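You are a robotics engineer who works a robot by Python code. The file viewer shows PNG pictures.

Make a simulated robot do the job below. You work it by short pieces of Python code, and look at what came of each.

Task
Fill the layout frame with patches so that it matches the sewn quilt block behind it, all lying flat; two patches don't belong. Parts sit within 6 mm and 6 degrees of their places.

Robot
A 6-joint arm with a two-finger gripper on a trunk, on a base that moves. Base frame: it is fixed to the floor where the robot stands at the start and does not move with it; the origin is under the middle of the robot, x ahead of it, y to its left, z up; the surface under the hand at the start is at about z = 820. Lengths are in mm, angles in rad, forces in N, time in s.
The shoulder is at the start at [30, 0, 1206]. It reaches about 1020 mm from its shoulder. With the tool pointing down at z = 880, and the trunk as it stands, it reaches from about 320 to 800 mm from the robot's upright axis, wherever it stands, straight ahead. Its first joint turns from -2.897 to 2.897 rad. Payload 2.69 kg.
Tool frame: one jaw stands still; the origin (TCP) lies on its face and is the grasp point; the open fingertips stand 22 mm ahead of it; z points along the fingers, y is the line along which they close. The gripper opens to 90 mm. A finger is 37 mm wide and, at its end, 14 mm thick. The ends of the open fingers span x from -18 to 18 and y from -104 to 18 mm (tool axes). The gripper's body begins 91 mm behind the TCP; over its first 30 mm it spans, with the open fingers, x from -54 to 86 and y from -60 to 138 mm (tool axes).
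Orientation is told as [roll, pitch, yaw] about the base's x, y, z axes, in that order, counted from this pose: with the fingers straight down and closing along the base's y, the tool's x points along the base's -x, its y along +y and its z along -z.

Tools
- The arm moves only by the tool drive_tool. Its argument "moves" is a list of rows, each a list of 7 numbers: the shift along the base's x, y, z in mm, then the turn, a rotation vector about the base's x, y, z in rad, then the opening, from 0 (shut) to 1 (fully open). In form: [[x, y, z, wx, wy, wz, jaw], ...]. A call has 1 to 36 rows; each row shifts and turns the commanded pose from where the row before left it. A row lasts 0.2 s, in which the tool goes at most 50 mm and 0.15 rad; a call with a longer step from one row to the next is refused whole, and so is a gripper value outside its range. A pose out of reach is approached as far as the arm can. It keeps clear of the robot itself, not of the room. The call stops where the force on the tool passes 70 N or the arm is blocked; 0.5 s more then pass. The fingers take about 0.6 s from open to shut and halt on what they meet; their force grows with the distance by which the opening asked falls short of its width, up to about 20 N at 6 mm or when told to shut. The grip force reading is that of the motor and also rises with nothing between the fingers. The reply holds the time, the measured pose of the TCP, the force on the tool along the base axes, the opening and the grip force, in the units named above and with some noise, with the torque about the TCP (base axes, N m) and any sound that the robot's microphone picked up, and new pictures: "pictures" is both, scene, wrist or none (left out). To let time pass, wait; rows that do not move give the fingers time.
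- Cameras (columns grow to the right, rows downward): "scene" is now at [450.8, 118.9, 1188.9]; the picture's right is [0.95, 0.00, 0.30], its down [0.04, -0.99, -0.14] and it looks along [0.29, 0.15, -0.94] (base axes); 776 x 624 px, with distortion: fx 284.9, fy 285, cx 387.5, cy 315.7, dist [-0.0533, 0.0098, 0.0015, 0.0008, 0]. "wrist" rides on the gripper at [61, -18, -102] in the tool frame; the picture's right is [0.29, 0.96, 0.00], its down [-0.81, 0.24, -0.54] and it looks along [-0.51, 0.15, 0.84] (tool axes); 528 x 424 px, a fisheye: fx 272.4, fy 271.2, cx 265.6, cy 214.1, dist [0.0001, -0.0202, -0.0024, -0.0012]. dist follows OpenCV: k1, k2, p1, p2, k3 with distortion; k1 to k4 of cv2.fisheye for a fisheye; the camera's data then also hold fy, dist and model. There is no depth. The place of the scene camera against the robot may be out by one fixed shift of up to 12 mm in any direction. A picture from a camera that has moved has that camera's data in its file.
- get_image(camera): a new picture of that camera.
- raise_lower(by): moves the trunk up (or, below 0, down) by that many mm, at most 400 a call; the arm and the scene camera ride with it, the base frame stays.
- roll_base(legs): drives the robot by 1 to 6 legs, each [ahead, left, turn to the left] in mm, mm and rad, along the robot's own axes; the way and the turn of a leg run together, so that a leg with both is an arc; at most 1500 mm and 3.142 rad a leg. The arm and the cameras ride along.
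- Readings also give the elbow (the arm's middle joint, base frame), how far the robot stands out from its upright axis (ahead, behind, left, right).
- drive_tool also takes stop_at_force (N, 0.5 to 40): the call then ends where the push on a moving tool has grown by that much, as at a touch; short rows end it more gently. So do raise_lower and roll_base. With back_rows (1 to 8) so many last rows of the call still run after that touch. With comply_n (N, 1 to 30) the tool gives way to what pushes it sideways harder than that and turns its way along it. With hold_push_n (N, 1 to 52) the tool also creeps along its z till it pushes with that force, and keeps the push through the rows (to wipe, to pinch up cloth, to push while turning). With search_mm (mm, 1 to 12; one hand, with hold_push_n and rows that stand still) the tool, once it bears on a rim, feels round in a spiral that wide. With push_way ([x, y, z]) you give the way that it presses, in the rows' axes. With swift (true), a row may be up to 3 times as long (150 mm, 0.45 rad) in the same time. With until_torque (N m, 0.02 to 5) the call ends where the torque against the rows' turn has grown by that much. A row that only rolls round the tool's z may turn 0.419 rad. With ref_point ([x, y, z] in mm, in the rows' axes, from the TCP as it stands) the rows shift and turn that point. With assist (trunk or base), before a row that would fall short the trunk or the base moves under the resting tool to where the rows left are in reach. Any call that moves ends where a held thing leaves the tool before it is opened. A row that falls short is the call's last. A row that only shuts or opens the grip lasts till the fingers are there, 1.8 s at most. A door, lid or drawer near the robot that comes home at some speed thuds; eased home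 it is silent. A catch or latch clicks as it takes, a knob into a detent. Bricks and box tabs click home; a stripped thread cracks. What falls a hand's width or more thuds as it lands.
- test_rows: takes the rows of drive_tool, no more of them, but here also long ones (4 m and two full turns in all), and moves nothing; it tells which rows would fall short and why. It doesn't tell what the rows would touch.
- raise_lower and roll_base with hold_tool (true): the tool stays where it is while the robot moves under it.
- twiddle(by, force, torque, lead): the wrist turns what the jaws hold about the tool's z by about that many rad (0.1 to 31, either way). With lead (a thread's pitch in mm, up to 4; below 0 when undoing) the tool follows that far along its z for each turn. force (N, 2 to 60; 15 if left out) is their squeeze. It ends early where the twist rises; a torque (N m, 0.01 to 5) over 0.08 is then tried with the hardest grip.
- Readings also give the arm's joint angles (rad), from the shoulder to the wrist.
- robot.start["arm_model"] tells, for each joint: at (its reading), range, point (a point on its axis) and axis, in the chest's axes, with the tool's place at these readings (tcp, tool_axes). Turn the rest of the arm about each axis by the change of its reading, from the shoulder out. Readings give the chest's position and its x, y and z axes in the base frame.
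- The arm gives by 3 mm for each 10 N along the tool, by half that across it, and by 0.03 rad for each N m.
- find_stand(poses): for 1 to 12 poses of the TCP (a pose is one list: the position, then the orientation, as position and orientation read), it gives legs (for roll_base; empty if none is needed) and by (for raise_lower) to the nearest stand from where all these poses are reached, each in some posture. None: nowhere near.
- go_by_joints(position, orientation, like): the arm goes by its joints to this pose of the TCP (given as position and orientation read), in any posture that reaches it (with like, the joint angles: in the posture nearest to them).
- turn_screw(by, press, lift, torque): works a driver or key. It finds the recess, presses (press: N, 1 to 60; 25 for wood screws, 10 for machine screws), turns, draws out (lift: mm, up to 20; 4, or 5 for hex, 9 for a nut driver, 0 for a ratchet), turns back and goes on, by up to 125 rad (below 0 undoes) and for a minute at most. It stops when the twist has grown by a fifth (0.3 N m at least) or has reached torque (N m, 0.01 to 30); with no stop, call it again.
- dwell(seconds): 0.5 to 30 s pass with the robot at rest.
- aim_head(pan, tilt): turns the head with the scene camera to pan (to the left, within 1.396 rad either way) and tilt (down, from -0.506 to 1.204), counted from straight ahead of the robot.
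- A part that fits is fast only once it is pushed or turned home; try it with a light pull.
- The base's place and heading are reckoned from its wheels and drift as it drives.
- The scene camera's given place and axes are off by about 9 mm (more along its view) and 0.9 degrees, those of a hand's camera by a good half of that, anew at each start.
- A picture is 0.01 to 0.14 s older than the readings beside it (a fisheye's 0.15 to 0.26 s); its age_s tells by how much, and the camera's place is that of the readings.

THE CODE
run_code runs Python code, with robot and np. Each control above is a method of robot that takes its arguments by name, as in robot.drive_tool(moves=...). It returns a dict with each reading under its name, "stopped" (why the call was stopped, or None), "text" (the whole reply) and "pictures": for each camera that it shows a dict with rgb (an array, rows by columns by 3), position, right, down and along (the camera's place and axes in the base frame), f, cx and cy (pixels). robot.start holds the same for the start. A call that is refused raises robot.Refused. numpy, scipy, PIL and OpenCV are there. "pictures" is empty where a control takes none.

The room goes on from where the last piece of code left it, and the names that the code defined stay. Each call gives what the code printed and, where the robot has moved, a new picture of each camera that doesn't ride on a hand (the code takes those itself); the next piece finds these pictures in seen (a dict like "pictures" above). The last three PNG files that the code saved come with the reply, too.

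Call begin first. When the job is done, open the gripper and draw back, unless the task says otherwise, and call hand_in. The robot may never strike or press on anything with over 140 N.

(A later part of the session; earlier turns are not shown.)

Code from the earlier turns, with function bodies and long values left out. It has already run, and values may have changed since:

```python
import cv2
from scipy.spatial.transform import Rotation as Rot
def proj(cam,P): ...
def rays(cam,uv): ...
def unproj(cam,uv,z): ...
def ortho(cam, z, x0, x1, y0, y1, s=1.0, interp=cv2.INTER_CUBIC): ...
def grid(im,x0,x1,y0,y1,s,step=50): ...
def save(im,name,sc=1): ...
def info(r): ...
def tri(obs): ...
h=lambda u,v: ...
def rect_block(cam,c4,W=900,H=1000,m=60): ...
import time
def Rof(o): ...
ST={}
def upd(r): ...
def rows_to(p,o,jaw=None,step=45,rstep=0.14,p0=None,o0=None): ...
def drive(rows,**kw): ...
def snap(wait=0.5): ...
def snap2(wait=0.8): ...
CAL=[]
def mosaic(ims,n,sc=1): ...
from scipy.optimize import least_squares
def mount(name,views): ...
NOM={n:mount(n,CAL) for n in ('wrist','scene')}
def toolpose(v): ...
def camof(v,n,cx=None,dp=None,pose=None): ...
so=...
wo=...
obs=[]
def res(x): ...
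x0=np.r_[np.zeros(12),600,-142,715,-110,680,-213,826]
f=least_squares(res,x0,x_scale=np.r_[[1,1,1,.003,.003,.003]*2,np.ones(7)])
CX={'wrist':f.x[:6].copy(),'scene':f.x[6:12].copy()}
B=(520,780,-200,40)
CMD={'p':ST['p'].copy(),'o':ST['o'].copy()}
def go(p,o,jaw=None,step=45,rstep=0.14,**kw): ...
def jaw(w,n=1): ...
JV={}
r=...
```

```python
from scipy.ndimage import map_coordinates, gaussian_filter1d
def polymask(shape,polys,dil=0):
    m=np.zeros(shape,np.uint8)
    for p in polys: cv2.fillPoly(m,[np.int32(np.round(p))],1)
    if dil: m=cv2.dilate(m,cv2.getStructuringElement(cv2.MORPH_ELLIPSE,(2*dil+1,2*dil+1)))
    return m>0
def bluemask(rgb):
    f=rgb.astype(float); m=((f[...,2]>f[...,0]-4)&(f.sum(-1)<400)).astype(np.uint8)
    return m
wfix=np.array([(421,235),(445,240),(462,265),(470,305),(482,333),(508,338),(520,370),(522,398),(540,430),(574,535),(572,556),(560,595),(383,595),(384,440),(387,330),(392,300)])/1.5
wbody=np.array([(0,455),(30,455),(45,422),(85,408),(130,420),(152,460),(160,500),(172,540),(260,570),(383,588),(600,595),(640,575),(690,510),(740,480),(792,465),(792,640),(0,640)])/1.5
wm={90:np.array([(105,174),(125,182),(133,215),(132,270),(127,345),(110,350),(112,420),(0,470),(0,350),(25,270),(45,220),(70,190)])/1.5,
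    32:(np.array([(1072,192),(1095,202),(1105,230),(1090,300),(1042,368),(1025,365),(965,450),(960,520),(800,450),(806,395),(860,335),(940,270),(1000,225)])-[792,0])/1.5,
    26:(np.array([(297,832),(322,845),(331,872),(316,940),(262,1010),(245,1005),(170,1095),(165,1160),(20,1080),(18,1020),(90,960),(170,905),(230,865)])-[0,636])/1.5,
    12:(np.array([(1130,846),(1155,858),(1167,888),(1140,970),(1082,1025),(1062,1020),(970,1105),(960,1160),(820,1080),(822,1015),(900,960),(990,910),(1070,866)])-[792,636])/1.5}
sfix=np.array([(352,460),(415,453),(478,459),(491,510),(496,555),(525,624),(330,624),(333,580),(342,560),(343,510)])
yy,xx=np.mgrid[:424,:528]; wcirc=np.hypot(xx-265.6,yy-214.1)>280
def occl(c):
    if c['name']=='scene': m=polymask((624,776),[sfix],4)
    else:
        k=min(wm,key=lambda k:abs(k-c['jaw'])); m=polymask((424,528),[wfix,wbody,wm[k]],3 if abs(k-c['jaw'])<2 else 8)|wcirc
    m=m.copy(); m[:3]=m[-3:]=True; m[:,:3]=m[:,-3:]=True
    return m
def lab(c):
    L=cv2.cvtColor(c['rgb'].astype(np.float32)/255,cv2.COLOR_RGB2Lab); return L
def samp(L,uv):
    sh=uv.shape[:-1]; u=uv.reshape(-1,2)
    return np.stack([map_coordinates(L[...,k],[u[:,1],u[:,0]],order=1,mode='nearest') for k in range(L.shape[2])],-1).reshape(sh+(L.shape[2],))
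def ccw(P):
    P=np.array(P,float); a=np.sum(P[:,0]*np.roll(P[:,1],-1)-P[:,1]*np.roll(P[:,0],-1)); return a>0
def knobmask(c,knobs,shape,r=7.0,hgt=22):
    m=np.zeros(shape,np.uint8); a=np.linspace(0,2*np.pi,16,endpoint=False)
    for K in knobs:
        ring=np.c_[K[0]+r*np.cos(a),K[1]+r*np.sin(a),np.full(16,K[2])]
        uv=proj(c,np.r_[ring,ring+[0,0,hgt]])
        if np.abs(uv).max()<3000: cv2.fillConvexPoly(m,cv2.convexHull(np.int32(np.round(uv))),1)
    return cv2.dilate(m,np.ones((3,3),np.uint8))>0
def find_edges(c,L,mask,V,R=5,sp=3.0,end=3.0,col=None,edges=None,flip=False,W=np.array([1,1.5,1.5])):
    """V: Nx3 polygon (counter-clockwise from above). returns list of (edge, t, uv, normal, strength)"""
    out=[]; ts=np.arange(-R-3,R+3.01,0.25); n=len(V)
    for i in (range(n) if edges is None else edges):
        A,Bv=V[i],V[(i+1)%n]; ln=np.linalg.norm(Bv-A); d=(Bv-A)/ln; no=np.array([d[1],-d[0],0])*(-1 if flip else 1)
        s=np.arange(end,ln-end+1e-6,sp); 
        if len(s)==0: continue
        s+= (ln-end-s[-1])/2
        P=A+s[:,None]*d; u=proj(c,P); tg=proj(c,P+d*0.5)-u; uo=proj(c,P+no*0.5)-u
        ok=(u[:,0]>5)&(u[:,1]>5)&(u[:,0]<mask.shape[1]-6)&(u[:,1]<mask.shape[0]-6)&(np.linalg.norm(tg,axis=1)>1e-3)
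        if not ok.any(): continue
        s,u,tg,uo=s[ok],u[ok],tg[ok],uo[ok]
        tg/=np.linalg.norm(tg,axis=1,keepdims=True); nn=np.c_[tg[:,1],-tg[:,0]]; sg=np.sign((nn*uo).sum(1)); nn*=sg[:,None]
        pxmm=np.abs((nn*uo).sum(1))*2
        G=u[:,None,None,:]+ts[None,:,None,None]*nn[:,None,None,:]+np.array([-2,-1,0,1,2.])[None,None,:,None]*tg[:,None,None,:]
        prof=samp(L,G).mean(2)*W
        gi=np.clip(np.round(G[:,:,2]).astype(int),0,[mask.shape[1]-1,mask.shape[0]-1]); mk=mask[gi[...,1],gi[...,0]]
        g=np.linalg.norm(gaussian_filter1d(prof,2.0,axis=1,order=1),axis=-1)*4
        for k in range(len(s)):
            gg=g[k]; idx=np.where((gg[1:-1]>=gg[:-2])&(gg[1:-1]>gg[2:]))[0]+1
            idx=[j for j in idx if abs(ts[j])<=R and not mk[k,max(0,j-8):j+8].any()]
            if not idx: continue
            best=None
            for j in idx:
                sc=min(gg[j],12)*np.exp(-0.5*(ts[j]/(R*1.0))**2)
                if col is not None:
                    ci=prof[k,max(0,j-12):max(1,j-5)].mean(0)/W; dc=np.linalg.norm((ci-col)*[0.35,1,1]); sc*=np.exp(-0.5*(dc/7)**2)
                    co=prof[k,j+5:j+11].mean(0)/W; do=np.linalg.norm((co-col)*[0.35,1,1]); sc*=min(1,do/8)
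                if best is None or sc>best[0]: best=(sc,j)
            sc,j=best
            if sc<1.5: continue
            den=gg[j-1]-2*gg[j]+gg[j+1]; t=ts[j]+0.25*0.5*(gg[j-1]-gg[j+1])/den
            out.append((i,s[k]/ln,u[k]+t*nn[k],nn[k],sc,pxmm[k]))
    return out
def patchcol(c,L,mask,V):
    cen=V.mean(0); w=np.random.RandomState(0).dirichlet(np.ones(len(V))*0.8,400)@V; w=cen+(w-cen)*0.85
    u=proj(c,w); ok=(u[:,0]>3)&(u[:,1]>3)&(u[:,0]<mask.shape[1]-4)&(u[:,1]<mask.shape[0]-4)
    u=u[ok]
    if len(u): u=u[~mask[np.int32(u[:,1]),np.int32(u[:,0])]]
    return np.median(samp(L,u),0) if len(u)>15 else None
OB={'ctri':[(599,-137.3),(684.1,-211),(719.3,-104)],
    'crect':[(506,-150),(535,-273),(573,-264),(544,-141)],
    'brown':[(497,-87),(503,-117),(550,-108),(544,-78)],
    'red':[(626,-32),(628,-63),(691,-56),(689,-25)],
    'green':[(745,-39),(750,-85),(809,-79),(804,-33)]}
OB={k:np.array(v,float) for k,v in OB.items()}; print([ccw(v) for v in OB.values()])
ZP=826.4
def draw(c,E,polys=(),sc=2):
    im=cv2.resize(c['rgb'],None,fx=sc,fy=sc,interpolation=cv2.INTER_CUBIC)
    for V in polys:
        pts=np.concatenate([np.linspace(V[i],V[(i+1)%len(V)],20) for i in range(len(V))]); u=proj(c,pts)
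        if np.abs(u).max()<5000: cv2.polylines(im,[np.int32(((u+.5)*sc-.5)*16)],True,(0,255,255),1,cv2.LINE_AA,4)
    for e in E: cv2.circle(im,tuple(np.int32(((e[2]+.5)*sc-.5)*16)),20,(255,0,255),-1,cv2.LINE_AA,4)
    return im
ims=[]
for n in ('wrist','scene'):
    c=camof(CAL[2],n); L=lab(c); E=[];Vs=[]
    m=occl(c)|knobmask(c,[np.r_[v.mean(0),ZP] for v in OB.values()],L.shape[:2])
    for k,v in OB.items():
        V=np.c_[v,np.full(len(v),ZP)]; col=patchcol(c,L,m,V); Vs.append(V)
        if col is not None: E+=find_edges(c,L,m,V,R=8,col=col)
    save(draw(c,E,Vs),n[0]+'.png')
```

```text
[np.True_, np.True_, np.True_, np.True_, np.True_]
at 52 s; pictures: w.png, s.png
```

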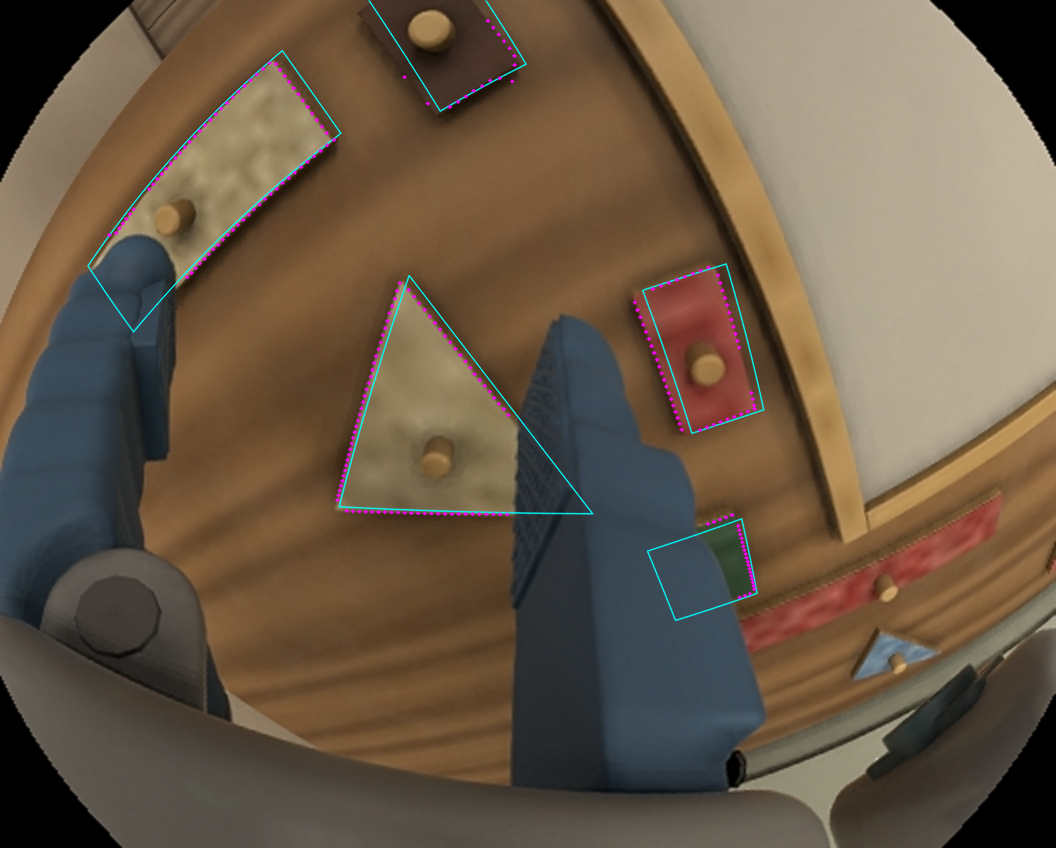

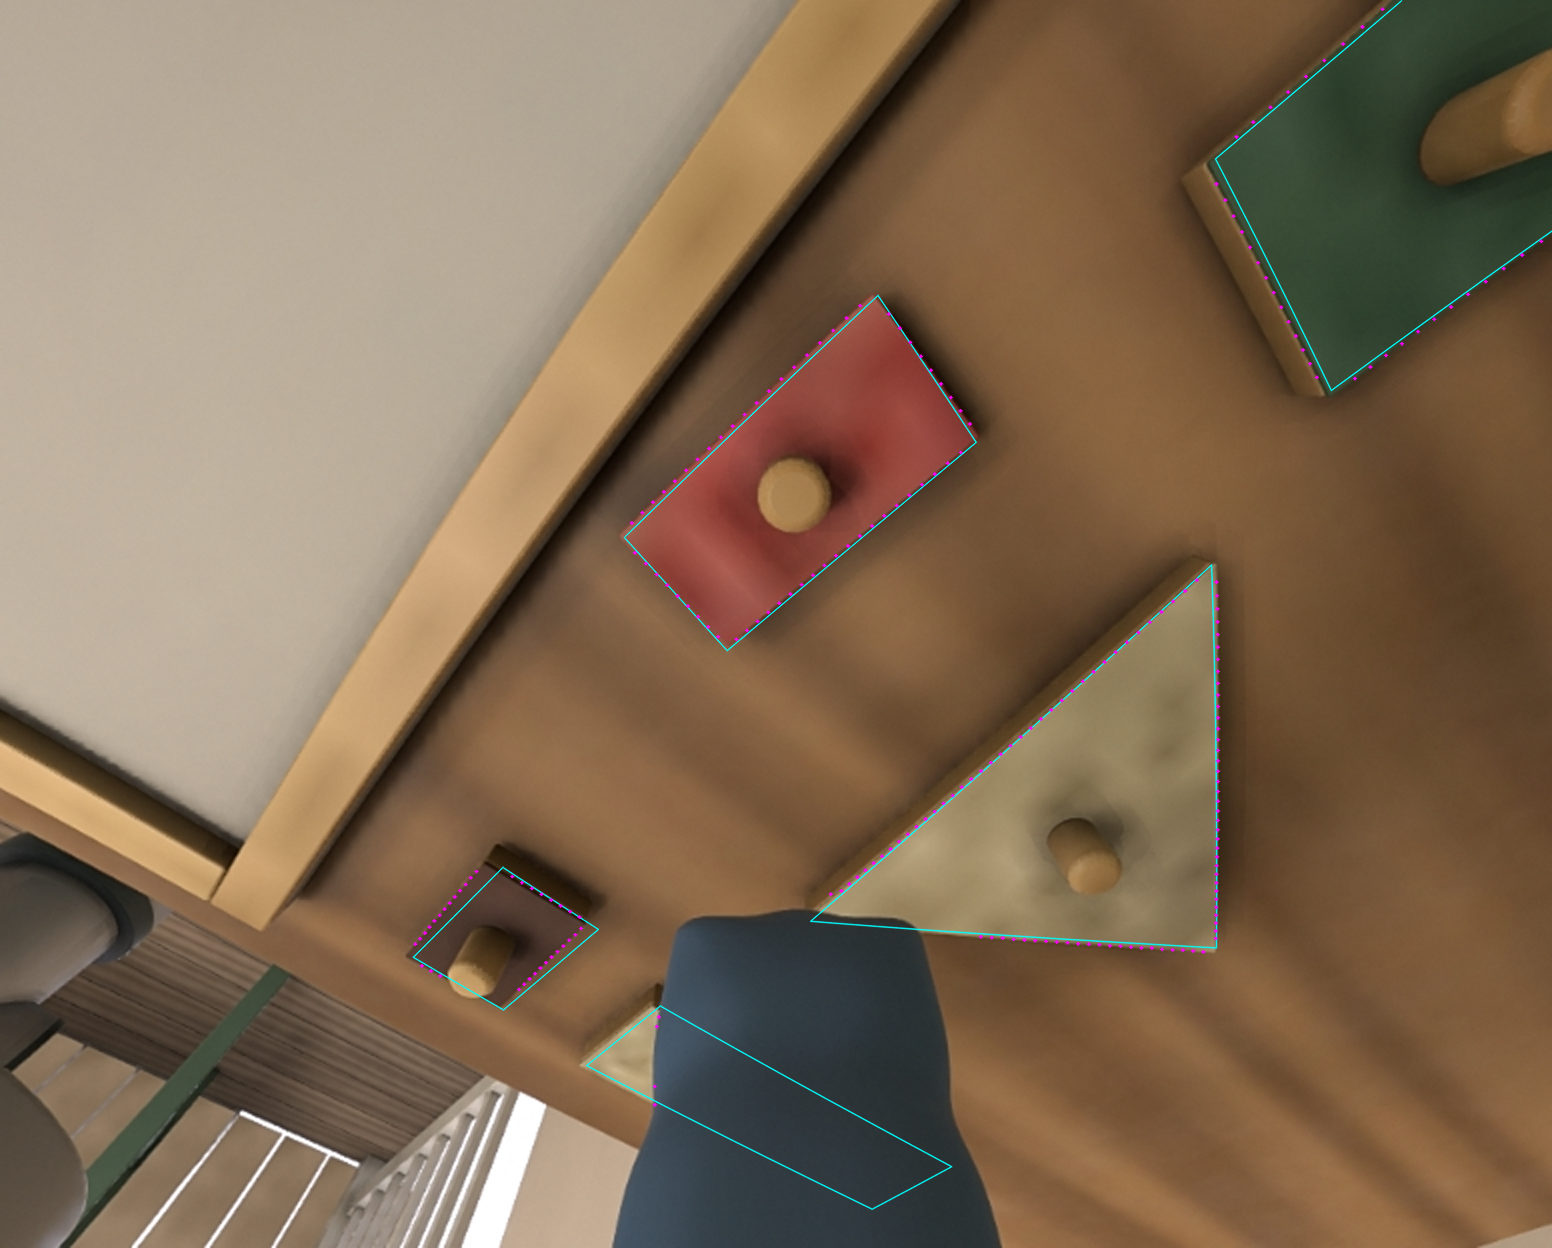

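```python
CX={'wrist':CX['wrist'][:6].copy(),'scene':np.r_[CX['scene'][:6],0,0,0]}
def camof(v,n,cx=None,dp=None,pose=None):
    cx=CX[n] if cx is None else cx
    p,R=toolpose(v) if pose is None else pose
    if dp is not None:
        p=p+dp[:3]; R=Rot.from_rotvec(dp[3:]).as_matrix()@R
    t,Rc=NOM[n]; A=R@Rot.from_rotvec(cx[3:6]).as_matrix()@Rc
    c=dict(v[n]); c['position']=p+R@(t+cx[:3]); c['right'],c['down'],c['along']=A.T
    if n=='scene':
        hd=c['base'][2]; sh=cx[6:9]; c['position']=c['position']+np.array([np.cos(hd)*sh[0]-np.sin(hd)*sh[1],np.sin(hd)*sh[0]+np.cos(hd)*sh[1],sh[2]])
    c['tp']=p;c['tR']=R
    return c
def res(x):
    cx={'wrist':x[:6],'scene':x[6:15]}; P=np.c_[x[15:21].reshape(3,2),np.full(3,x[21])]
    r=[proj(camof(CAL[k],n,cx[n]),P[i])-uv for k,n,i,uv in obs]
    return np.r_[np.ravel(r),x[:3]/5,x[3:6]/0.01,x[6:9]/9,x[9:12]/0.016,x[12:15]/7]
f=least_squares(res,np.r_[CX['wrist'],CX['scene'],600,-142,715,-110,680,-213,826],x_scale='jac')
np.set_printoptions(suppress=True,linewidth=160)
print(f.x.round(4), np.std(f.fun[:-15]))
CX={'wrist':f.x[:6].copy(),'scene':f.x[6:15].copy()}; ZP=f.x[21]
OB['ctri']=f.x[15:21].reshape(3,2)[[0,2,1]]
def occl(c):
    if c['name']=='scene':
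        reg=polymask((624,776),[sfix],28); L=lab(c); m=reg&(L[...,2]<1)&(L[...,0]<50)
        m=cv2.dilate(cv2.morphologyEx(m.astype(np.uint8),cv2.MORPH_OPEN,np.ones((5,5),np.uint8)),np.ones((9,9),np.uint8))>0
    else:
        k=min(wm,key=lambda k:abs(k-c['jaw'])); m=polymask((424,528),[wfix,wbody,wm[k]],3 if abs(k-c['jaw'])<2 else 8)|wcirc
    m=m.copy(); m[:3]=m[-3:]=True; m[:,:3]=m[:,-3:]=True
    return m
def line_res(c,A,Bv,uv):
    # pixel distance of measured points uv from the image of line A-B
    d=rays(c,uv); n=np.cross(A-c['position'],Bv-c['position']); n/=np.linalg.norm(n,axis=-1,keepdims=True)
    return (d*n).sum(-1)*c['f']
names=list(OB); DP=np.zeros((len(CAL),6))
def collect(R):
    D=[]
    for k,v in enumerate(CAL):
        for n in ('wrist','scene'):
            c=camof(v,n,dp=DP[k]); L=lab(c); m=occl(c)|knobmask(c,[np.r_[q.mean(0),ZP] for q in OB.values()],L.shape[:2])
            idx=[];uv=[]
            off=0
            for nm in names:
                q=OB[nm]; V=np.c_[q,np.full(len(q),ZP)]; col=patchcol(c,L,m,V)
                if col is not None and not (nm=='red' and k==0):
                    for e in find_edges(c,L,m,V,R=R,col=col,sp=4):
                        idx.append((off+e[0],off+(e[0]+1)%len(q))); uv.append(e[2])
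                off+=len(q)
            if idx:
                c0=dict(c); c0['right'],c0['down'],c0['along']=np.eye(3)
                D.append((k,n,np.array(idx),rays(c0,np.array(uv))))
    return D
def ba(D,sp=1.0,sr=0.003):
    nv=sum(len(OB[n]) for n in names); K=len(CAL)
    def unpack(x): return {'wrist':x[:6],'scene':x[6:15]},x[15],x[16:16+2*nv].reshape(-1,2),x[16+2*nv:].reshape(K,6)
    def res(x):
        cx,z,V,dp=unpack(x); V=np.c_[V,np.full(nv,z)]; r=[]
        for k,n,idx,d in D:
            c=camof(CAL[k],n,cx[n],dp[k]); A=np.stack([c['right'],c['down'],c['along']])
            nr=np.cross(V[idx[:,0]]-c['position'],V[idx[:,1]]-c['position']); nr/=np.linalg.norm(nr,axis=1,keepdims=True)
            r.append(((d@A)*nr).sum(1)*c['f'])
        r=np.concatenate(r); r=np.sign(r)*np.sqrt(np.log1p((r/0.5)**2))*0.5/0.9
        return np.r_[r,x[:3]/5,x[3:6]/0.01,x[6:9]/9,x[9:12]/0.016,x[12:15]/7,(dp/np.r_[[sp]*3,[sr]*3]).ravel()]
    x0=np.r_[CX['wrist'],CX['scene'],ZP,np.concatenate([OB[n] for n in names]).ravel(),DP.ravel()]
    f=least_squares(res,x0,x_scale='jac',max_nfev=15)
    return f,unpack(f.x)
t0=time.time()
for R in (9,5,3):
    D=collect(R); f,(cx,z,V,dp)=ba(D); CX={k:v.copy() for k,v in cx.items()}; ZP=z; DP=dp.copy(); off=0
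    for n in names: OB[n]=V[off:off+len(OB[n])].copy(); off+=len(OB[n])
    N=sum(len(d[2]) for d in D); print(R,N,np.median(np.abs(f.fun[:N])),time.time()-t0)
print(CX,ZP); print(np.c_[DP[:,:3],DP[:,3:]*1000].round(2))
for n in names: print(n,np.linalg.norm(OB[n]-np.roll(OB[n],-1,0),axis=1).round(2))
```

```text
[  -0.2263    0.54     -2.1093    0.0022   -0.0035    0.0055    3.4124    9.972     9.7596    0.0133    0.0102    0.0039   -1.9074   -5.1809   -2.6309
  597.6544 -140.562   718.2949 -107.4759  683.4434 -214.8692  824.4303] 1.0430262571597024
9 3280 0.10520384257833498 11.725153923034668
5 3446 0.10692906963608977 23.91645622253418
3 3434 0.10622918959669929 32.46056294441223
{'wrist': array([-0.41284779,  0.23292694, -2.14815675,  0.00059311, -0.00431634, -0.0006535 ]), 'scene': array([ 2.90988805, 10.05513208,  7.33961231,  0.01315378,  0.00984434,  0.00382623, -1.89495715, -4.68192119, -3.96435648])} 825.6486864854093
[[-0.61 -0.2  -0.49  1.04 -0.54  0.21]
 [ 0.68  0.29 -0.44 -0.2  -0.96 -2.16]
 [-0.08  0.85 -0.11  1.26 -0.04  0.59]
 [-0.1  -0.2   0.46  2.74 -0.15  0.97]
 [ 0.12 -0.71  0.12 -0.99 -0.56  0.28]
 [-0.47  0.52 -0.65 -0.73 -0.12 -0.53]
 [-0.41 -0.07  0.69  0.18 -0.46  0.99]
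 [ 0.88 -0.48  0.44  1.08 -1.3  -0.42]]
ctri [114.04 113.97 126.49]
crect [126.73  39.09 126.76  38.99]
brown [31.1  46.89 31.21 46.84]
red [31.17 63.24 31.25 63.18]
green [47.29 63.42 47.26 63.44]
at 52 s; pictures: none, as the robot has not moved
```

```python
def toolpose(v):
    c=v['scene']; A=np.stack([c['right'],c['down'],c['along']],1); R=Rot.from_matrix(A@NOM['scene'][1].T).as_matrix()
    return c['position']-R@NOM['scene'][0],R
TA=0.232
def uv2xy(u,v): return np.array([u*np.cos(TA)-v*np.sin(TA),u*np.sin(TA)+v*np.cos(TA)])
def xy2uv(p): return np.array([p[0]*np.cos(TA)+p[1]*np.sin(TA),-p[0]*np.sin(TA)+p[1]*np.cos(TA)])
jaw(26,2)
CAL2=[]
for u,v,z,yaw in [(520,-120,900,0),(700,-140,900,0),(720,-60,930,-0.9),(720,80,900,0),(620,80,970,0),(520,100,900,0),(520,100,920,0.9),(500,210,900,0.3),(600,0,1040,0)]:
    r=go(np.r_[uv2xy(u,v),z],TA+yaw); vv=snap2(); CAL2.append(vv); p,R=toolpose(vv)
    print((p-CMD['p']).round(1),(1000*Rot.from_matrix(R@Rof(CMD['o']).T).as_rotvec()).round(1),r['stopped'])
save(mosaic([v['wrist']['rgb'] for v in CAL2],3,1),'w.png')
save(mosaic([v['scene']['rgb'] for v in CAL2],3,0.7),'s.png')
```

```text
[ 0.6 -1.1  0.7] [-3.6 -6.1 -6.6] None
[ 1.7 -2.3 -1.2] [-2.6 -5.5  1.7] None
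[ 2.5 -0.3  0.6] [-4.3  3.9 -1.8] None
[ 2.  -0.3  0.2] [-3.  -4.1 -1.2] None
[ 3.3 -0.7 -0.8] [-3.  -4.1 -1.2] None
[ 1.6 -1.8 -0.9] [-2.9 -4.2 -1.3] None
[ 2.2 -0.4  2.3] [-3.  -3.8 -2.1] None
[1.8 0.1 1.9] [ 0.8 -0.1  0.9] None
[2.5 0.3 2.7] [ 0.8 -1.2  0.3] None
at 74 s; pictures: scene, w.png, s.png
```

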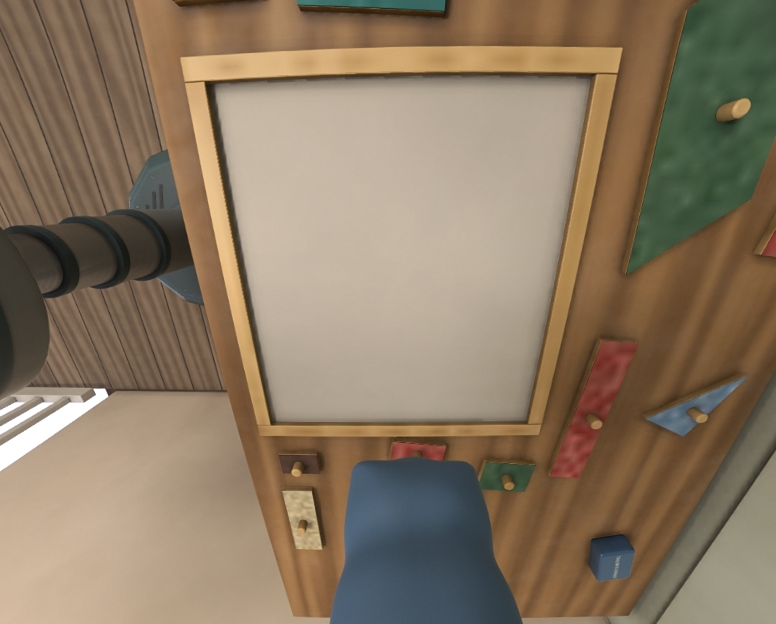

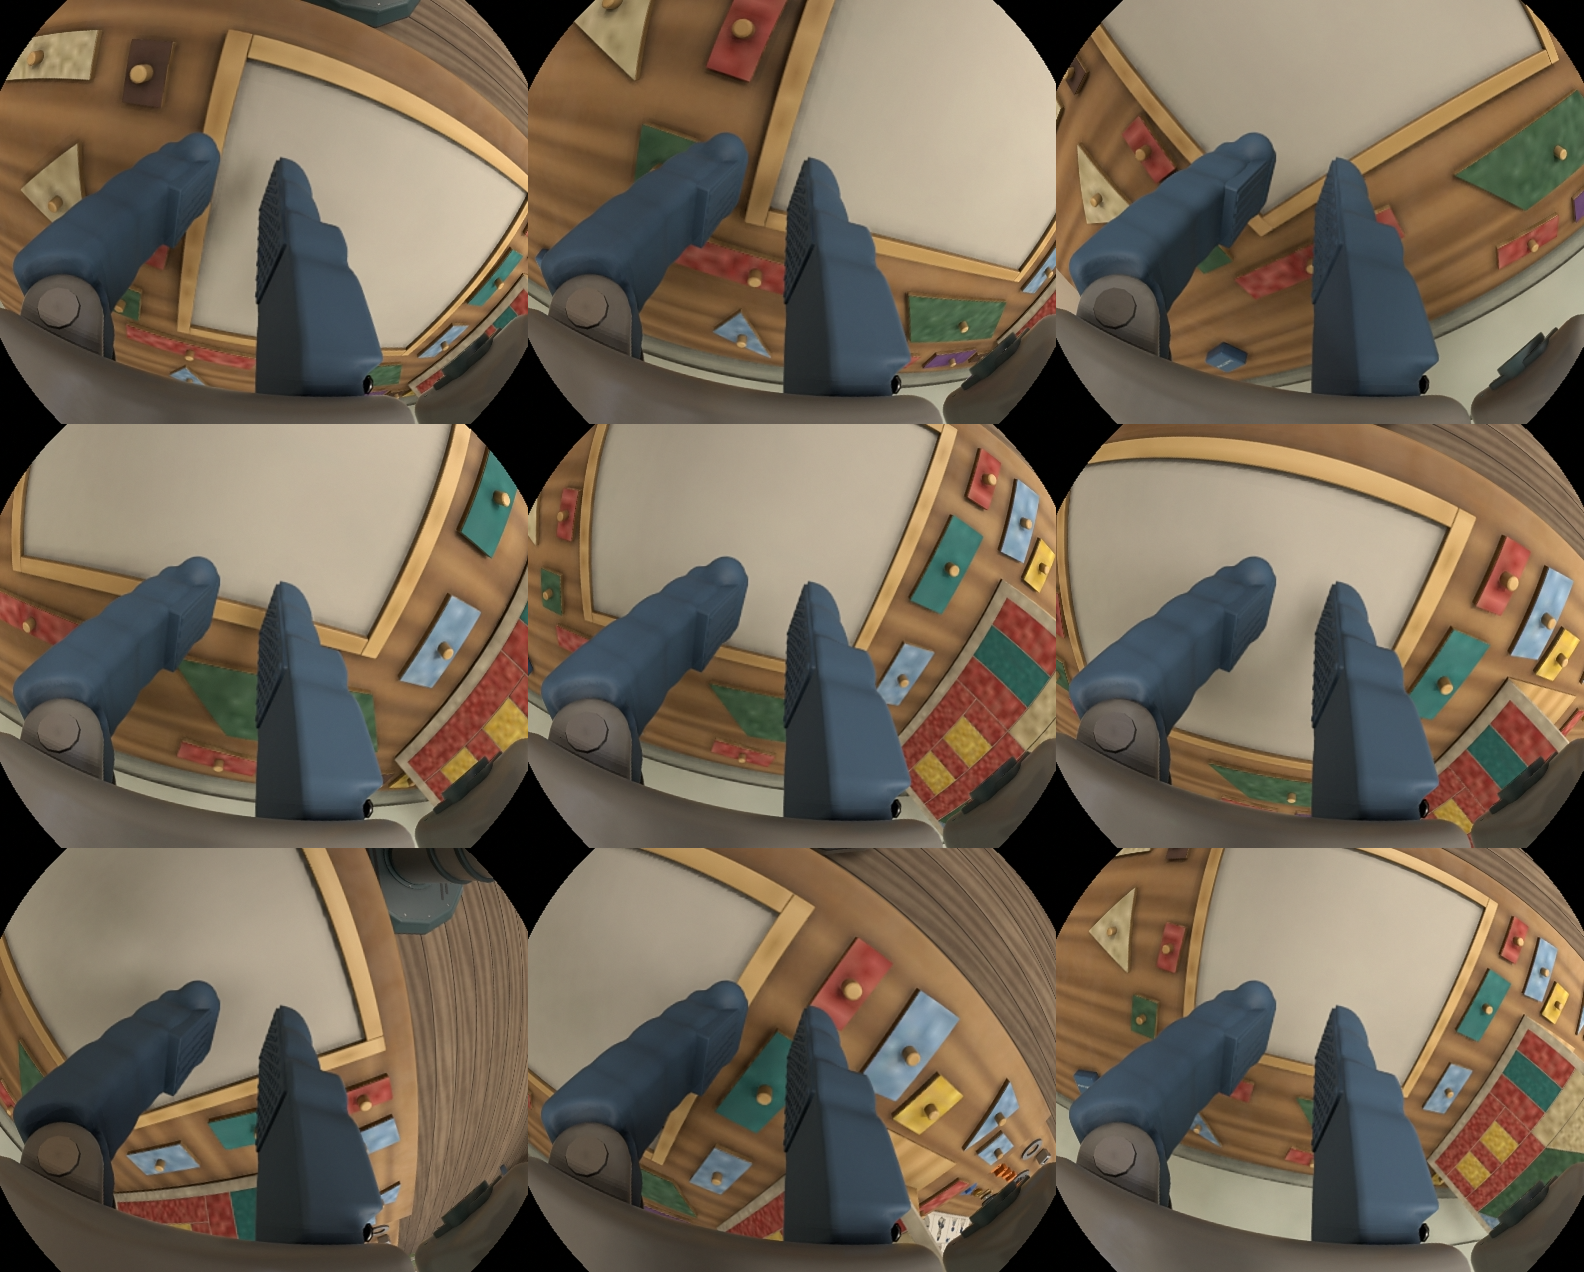

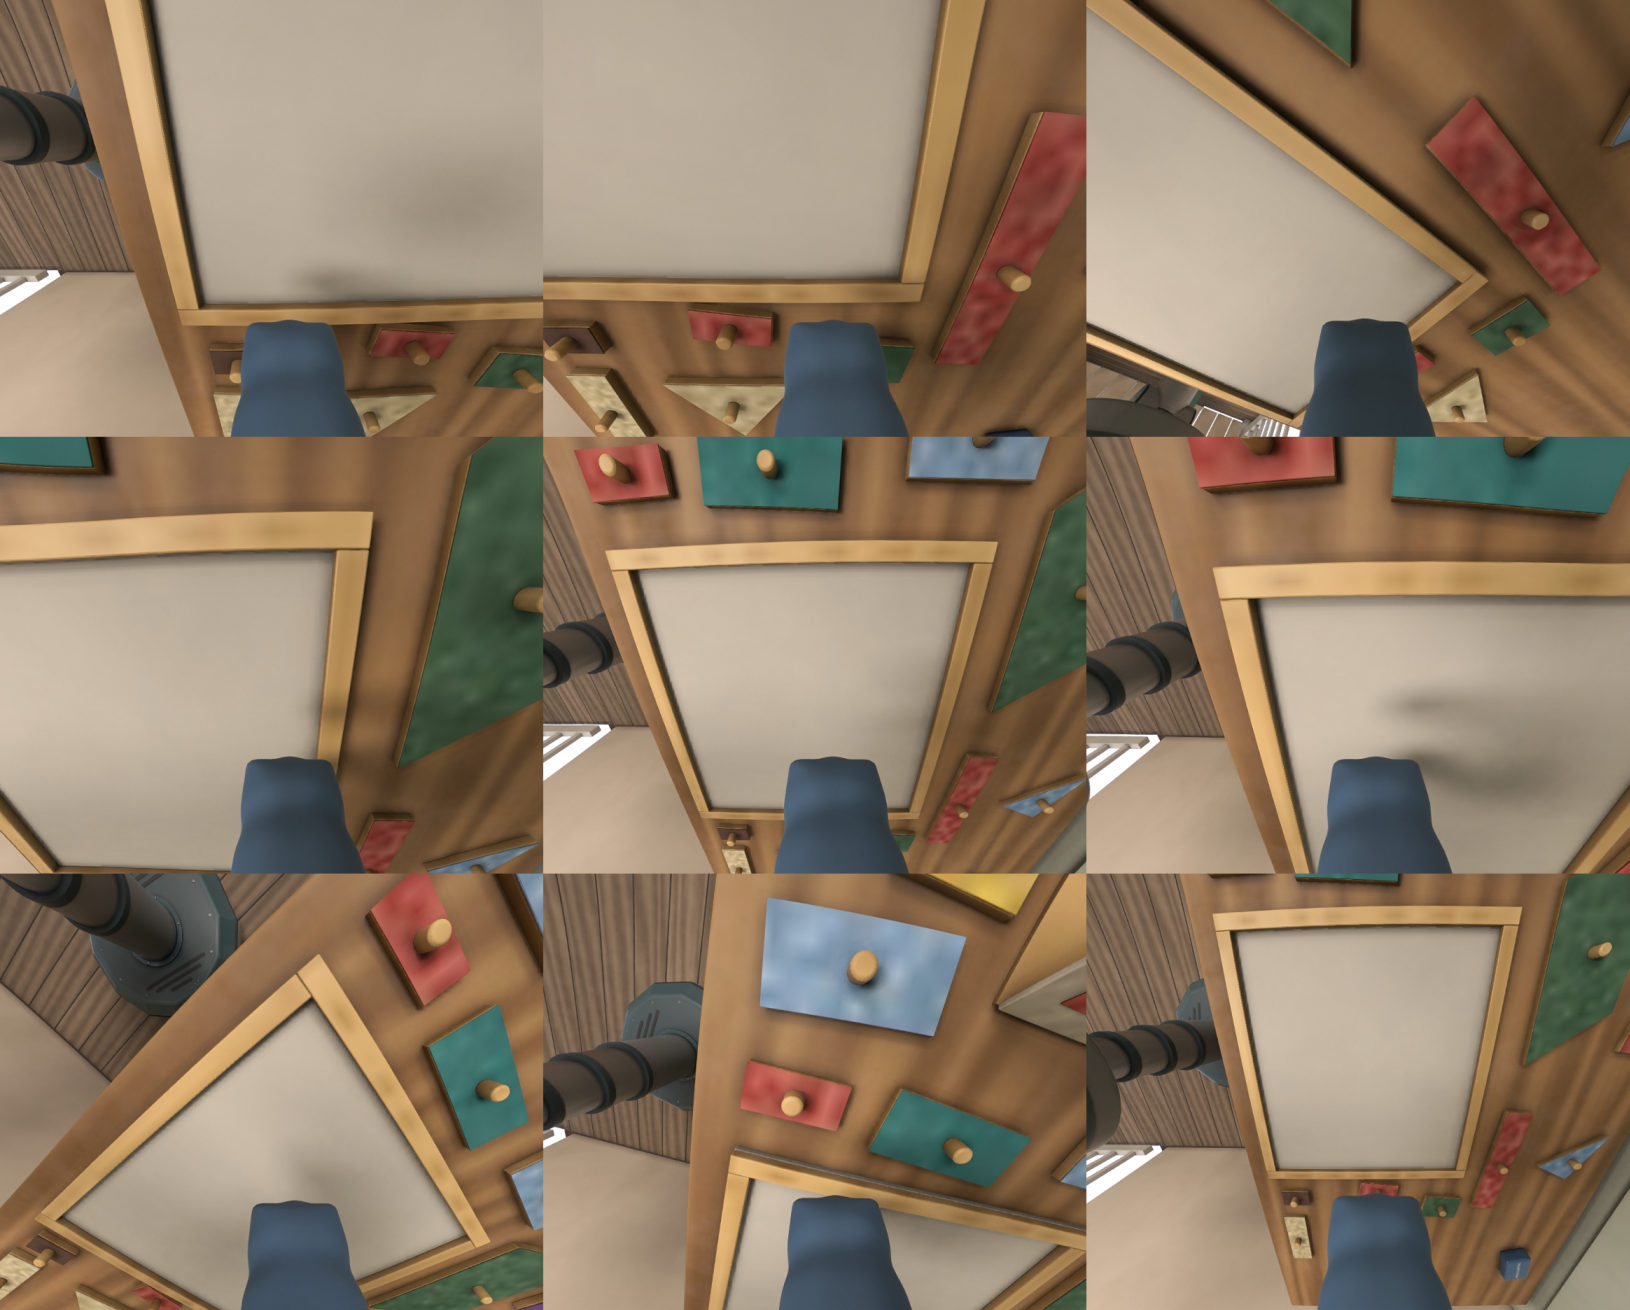

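```python
def orthoT(cam,z,u0,u1,v0,v1,s=1.0,g=50,org=(0,0),ang=None):
    ang=TA if ang is None else ang
    us=u1-(np.arange(int(round((u1-u0)*s))))/s; vs=v1-(np.arange(int(round((v1-v0)*s))))/s
    U,V=np.meshgrid(us,vs,indexing='ij'); X=org[0]+U*np.cos(ang)-V*np.sin(ang); Y=org[1]+U*np.sin(ang)+V*np.cos(ang)
    uv=proj(cam,np.stack([X,Y,np.full_like(X,z)],-1)).astype(np.float32)
    im=cv2.remap(cam['rgb'],uv[...,0],uv[...,1],cv2.INTER_CUBIC)
    return grid(im,u0,u1,v0,v1,s,g) if g else im
save(orthoT(camof(CAL2[8],'scene'),829,420,820,-200,220,2.5),'o1.png')
save(orthoT(camof(CAL2[4],'wrist'),826,420,1060,-250,560,1.6),'o2.png')
c=CAL2[5]['scene']['rgb']; c2=CAL2[3]['scene']['rgb']
save(mosaic([c[170:330,160:360],c2[90:250,380:580]],2),'z.png',4)
```

```text
at 74 s; pictures: o1.png, o2.png, z.png
```

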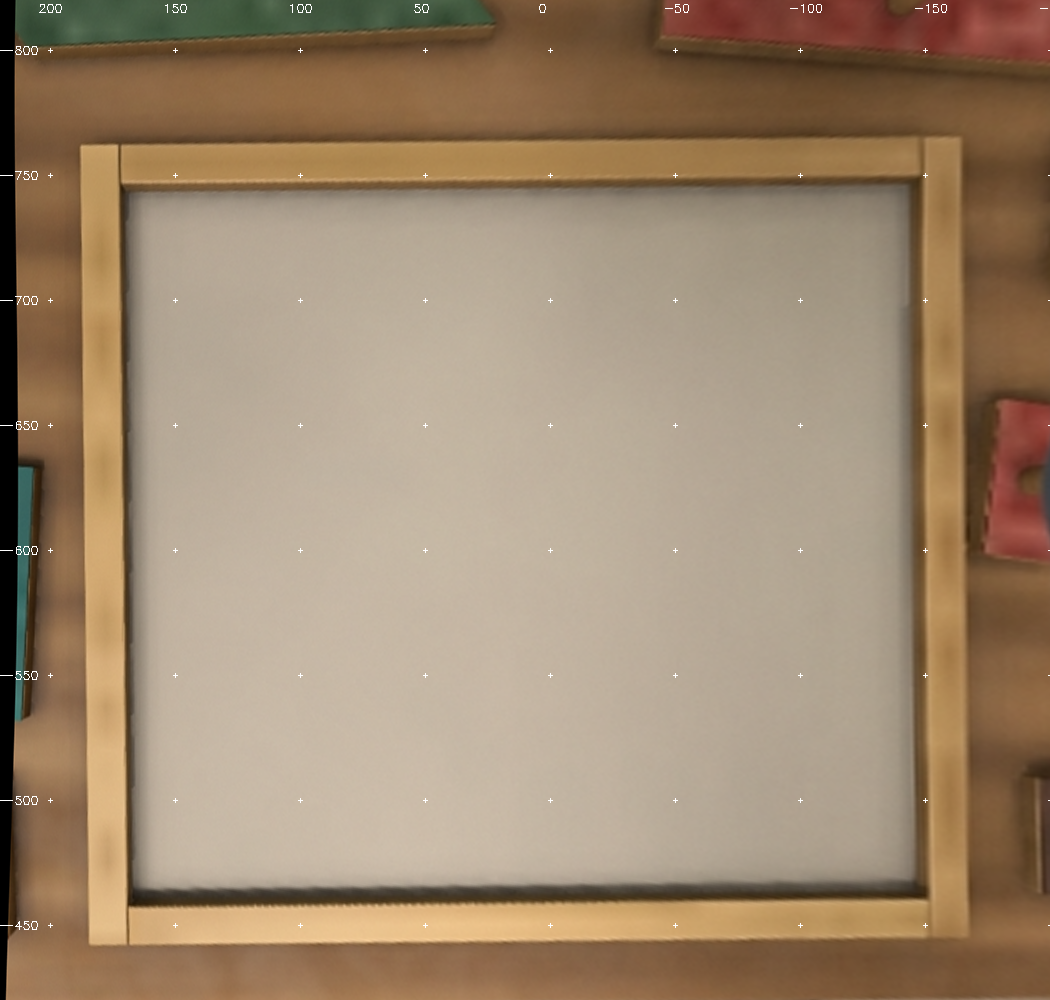

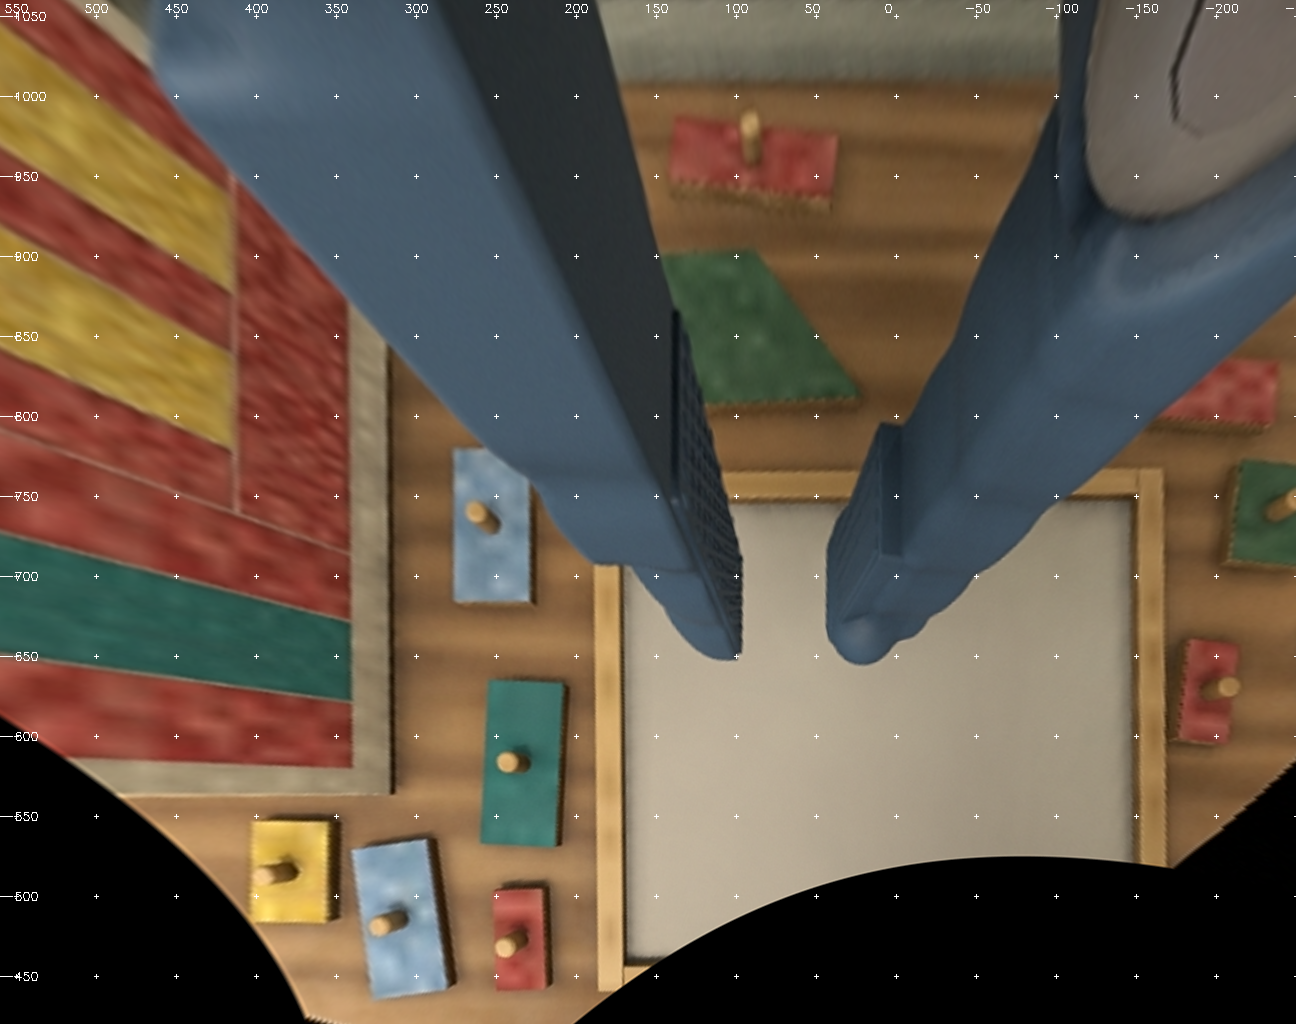

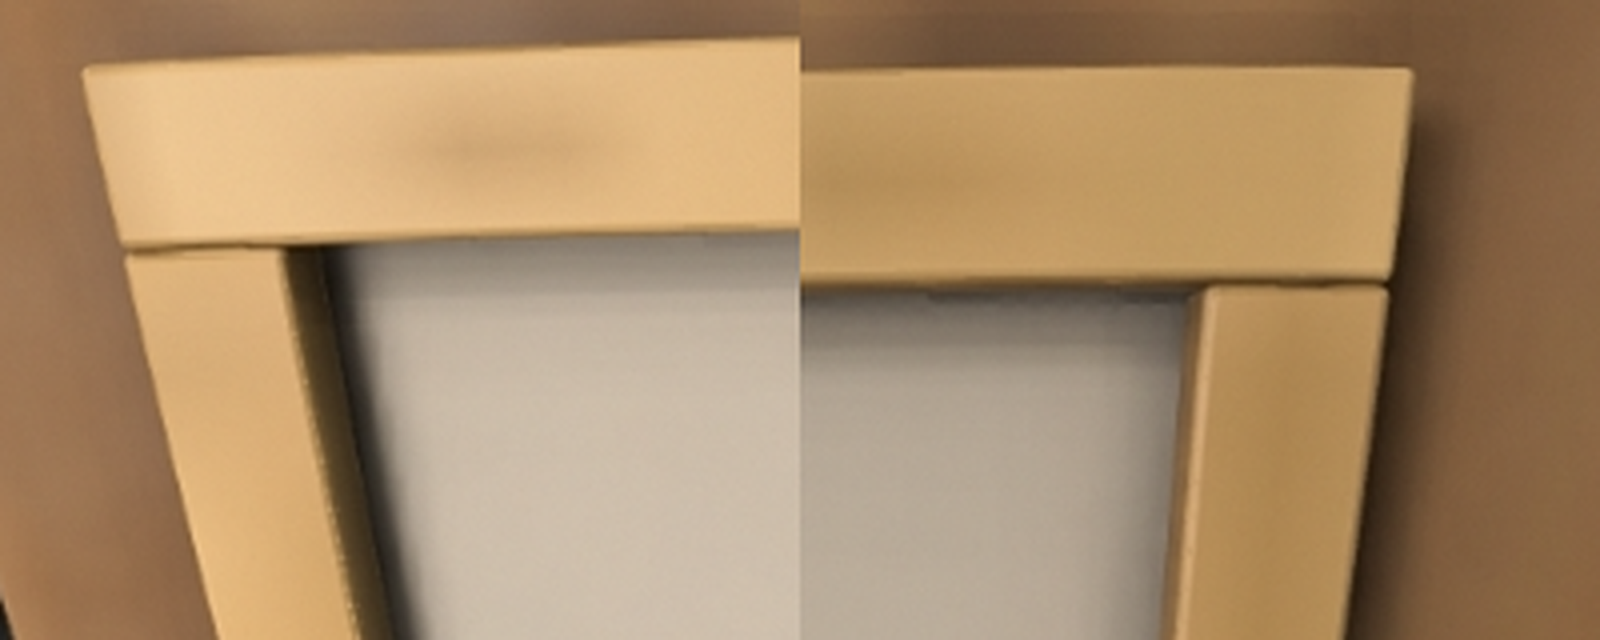

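```python
def rect(x0,x1,y0,y1): return [(x0,y0),(x1,y0),(x1,y1),(x0,y1)]
SLOT={'doorL':rect(0,40,0,104),'door':rect(40,88,0,104),'doorR':rect(88,128,0,104),'sill':rect(128,320,0,40),
 'w1':rect(128,160,40,104),'y1':rect(160,208,40,104),'w2':rect(208,240,40,104),'y2':rect(240,288,40,104),'w3':rect(288,320,40,104),
 'crect':rect(0,128,104,144),'band':rect(128,320,104,144),'triL':[(0,144),(64,240),(0,240)],'gable':[(0,144),(128,144),(64,240)],
 'roof':[(128,144),(320,144),(256,240),(64,240)],'triR':[(320,144),(320,240),(256,240)],
 'sky1':rect(0,96,240,288),'ch1':rect(96,128,240,288),'sky2':rect(128,224,240,288),'ch2':rect(224,256,240,288),'sky3':rect(256,320,240,288)}
SLOT={k:np.array(v,float)-[160,144] for k,v in SLOT.items()}
def inset(P,d):
    n=len(P); out=[]
    for i in range(n):
        a,b,c=P[i-1],P[i],P[(i+1)%n]; d1=(b-a)/np.linalg.norm(b-a); d2=(c-b)/np.linalg.norm(c-b)
        n1=np.array([-d1[1],d1[0]]); n2=np.array([-d2[1],d2[0]]); out.append(b+np.linalg.solve(np.array([n1,n2]),[d,d]))
    return np.array(out)
CEN={k:v.mean(0) for k,v in SLOT.items()}
SHP={k:inset(v-CEN[k],0.4) for k,v in SLOT.items()}
def rot2(a): return np.array([[np.cos(a),-np.sin(a)],[np.sin(a),np.cos(a)]])
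def world(shape,pose,z):
    q=shape@rot2(pose[2]).T+pose[:2]; return np.c_[q,np.full(len(q),z)]
UP=TA-np.pi/2   # block x axis when its top points away from the robot
def P_(u,v,deg): return np.r_[uv2xy(u,v),UP+np.radians(deg)]
def kabsch(S,Q):
    a=S-S.mean(0);b=Q-Q.mean(0); th=np.arctan2((a[:,0]*b[:,1]-a[:,1]*b[:,0]).sum(),(a*b).sum()); return np.r_[Q.mean(0)-rot2(th)@S.mean(0),th]
def best_pose(S,Q):
    c=[kabsch(S,np.roll(Q,k,0)) for k in range(len(Q))]; e=[np.abs(world(S,p,0)[:,:2]-np.roll(Q,k,0)).max() for k,p in enumerate(c)]; return c[int(np.argmin(e))]
PC={'ctri':['gable',best_pose(SHP['gable'],OB['ctri'])],'crect':['crect',best_pose(SHP['crect'],OB['crect'])],'brownR':['ch1',best_pose(SHP['ch1'],OB['brown'])],
    'redR':['w1',best_pose(SHP['w1'],OB['red'])],'greenX':['y1',best_pose(SHP['y1'],OB['green'])],
    'teal':['door',P_(583,233,-2.5)],'redL':['w1',P_(474,235,0)],'blueA':['sky1',P_(486,309,97)],'blueB':['sky1',P_(731,253,90)],'yelL':['y1',P_(515,378,0)],
    'long1':['band',P_(820,-141,-4.5)],'roof':['roof',P_(854,150,2)]}
FR=np.r_[uv2xy(603.5,10.3),UP+0.0095]; FD=dict(ow=176,oh=160,iw=160.5,ih=144.5,z=829.,fw=160.5,fh=144.5,zf=823.)
def frame_polys(FR,FD):
    return {'o':world(np.array(rect(-FD['ow'],FD['ow'],-FD['oh'],FD['oh'])),FR,FD['z']),'i':world(np.array(rect(-FD['iw'],FD['iw'],-FD['ih'],FD['ih'])),FR,FD['z']),'f':world(np.array(rect(-FD['fw'],FD['fw'],-FD['fh'],FD['fh'])),FR,FD['zf'])}
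def facing(c,V,i):
    # >0: the camera is on the outer side of edge i; ratio of sideways distance to height
    d=V[(i+1)%len(V)]-V[i]; d/=np.linalg.norm(d); return (c['position']-V[i])@np.array([d[1],-d[0],0])/(c['position'][2]-V[i][2])
def rimcol(c,L,m,FR,FD):
    V=world(np.array(rect(-168.5,168.5,-152.5,152.5)),FR,FD['z']); P=np.concatenate([np.linspace(V[i],V[(i+1)%4],80) for i in range(4)]); u=proj(c,P)
    u=u[(u[:,0]>3)&(u[:,1]>3)&(u[:,0]<m.shape[1]-4)&(u[:,1]<m.shape[0]-4)]
    if len(u): u=u[~m[np.int32(u[:,1]),np.int32(u[:,0])]]
    return np.median(samp(L,u),0) if len(u)>8 else None
def frame_edges(c,L,m,FR,FD,R,which='oi',sp=5):
    F=frame_polys(FR,FD); col=rimcol(c,L,m,FR,FD); out={}
    if col is None: return out
    if 'o' in which: out['o']=find_edges(c,L,m,F['o'],R=R,col=col,sp=sp,edges=[i for i in range(4) if facing(c,F['o'],i)<-0.02])
    if 'i' in which: out['i']=find_edges(c,L,m,F['i'],R=R,col=col,sp=sp,flip=True,end=8,edges=[i for i in range(4) if facing(c,F['i'],i)>0.02])
    if 'f' in which:
        L2=L*[0.0,1,1]
        out['f']=find_edges(c,L2,m,F['f'],R=R,sp=sp,end=10,edges=[i for i in range(4) if facing(c,F['f'],i)<-0.3])
    return out
ims=[]
for k,n in ((4,'scene'),(4,'wrist')):
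    c=camof(CAL2[k],n); L=lab(c); m=occl(c); E=sum(frame_edges(c,L,m,FR,FD,5,'oif').values(),[]); Vs=[]
    for nm,(t,p) in PC.items(): Vs.append(world(SHP[t],p,ZP))
    save(draw(c,E,Vs),n[0]+'.png')
```

```text
at 74 s; pictures: s.png, w.png
```

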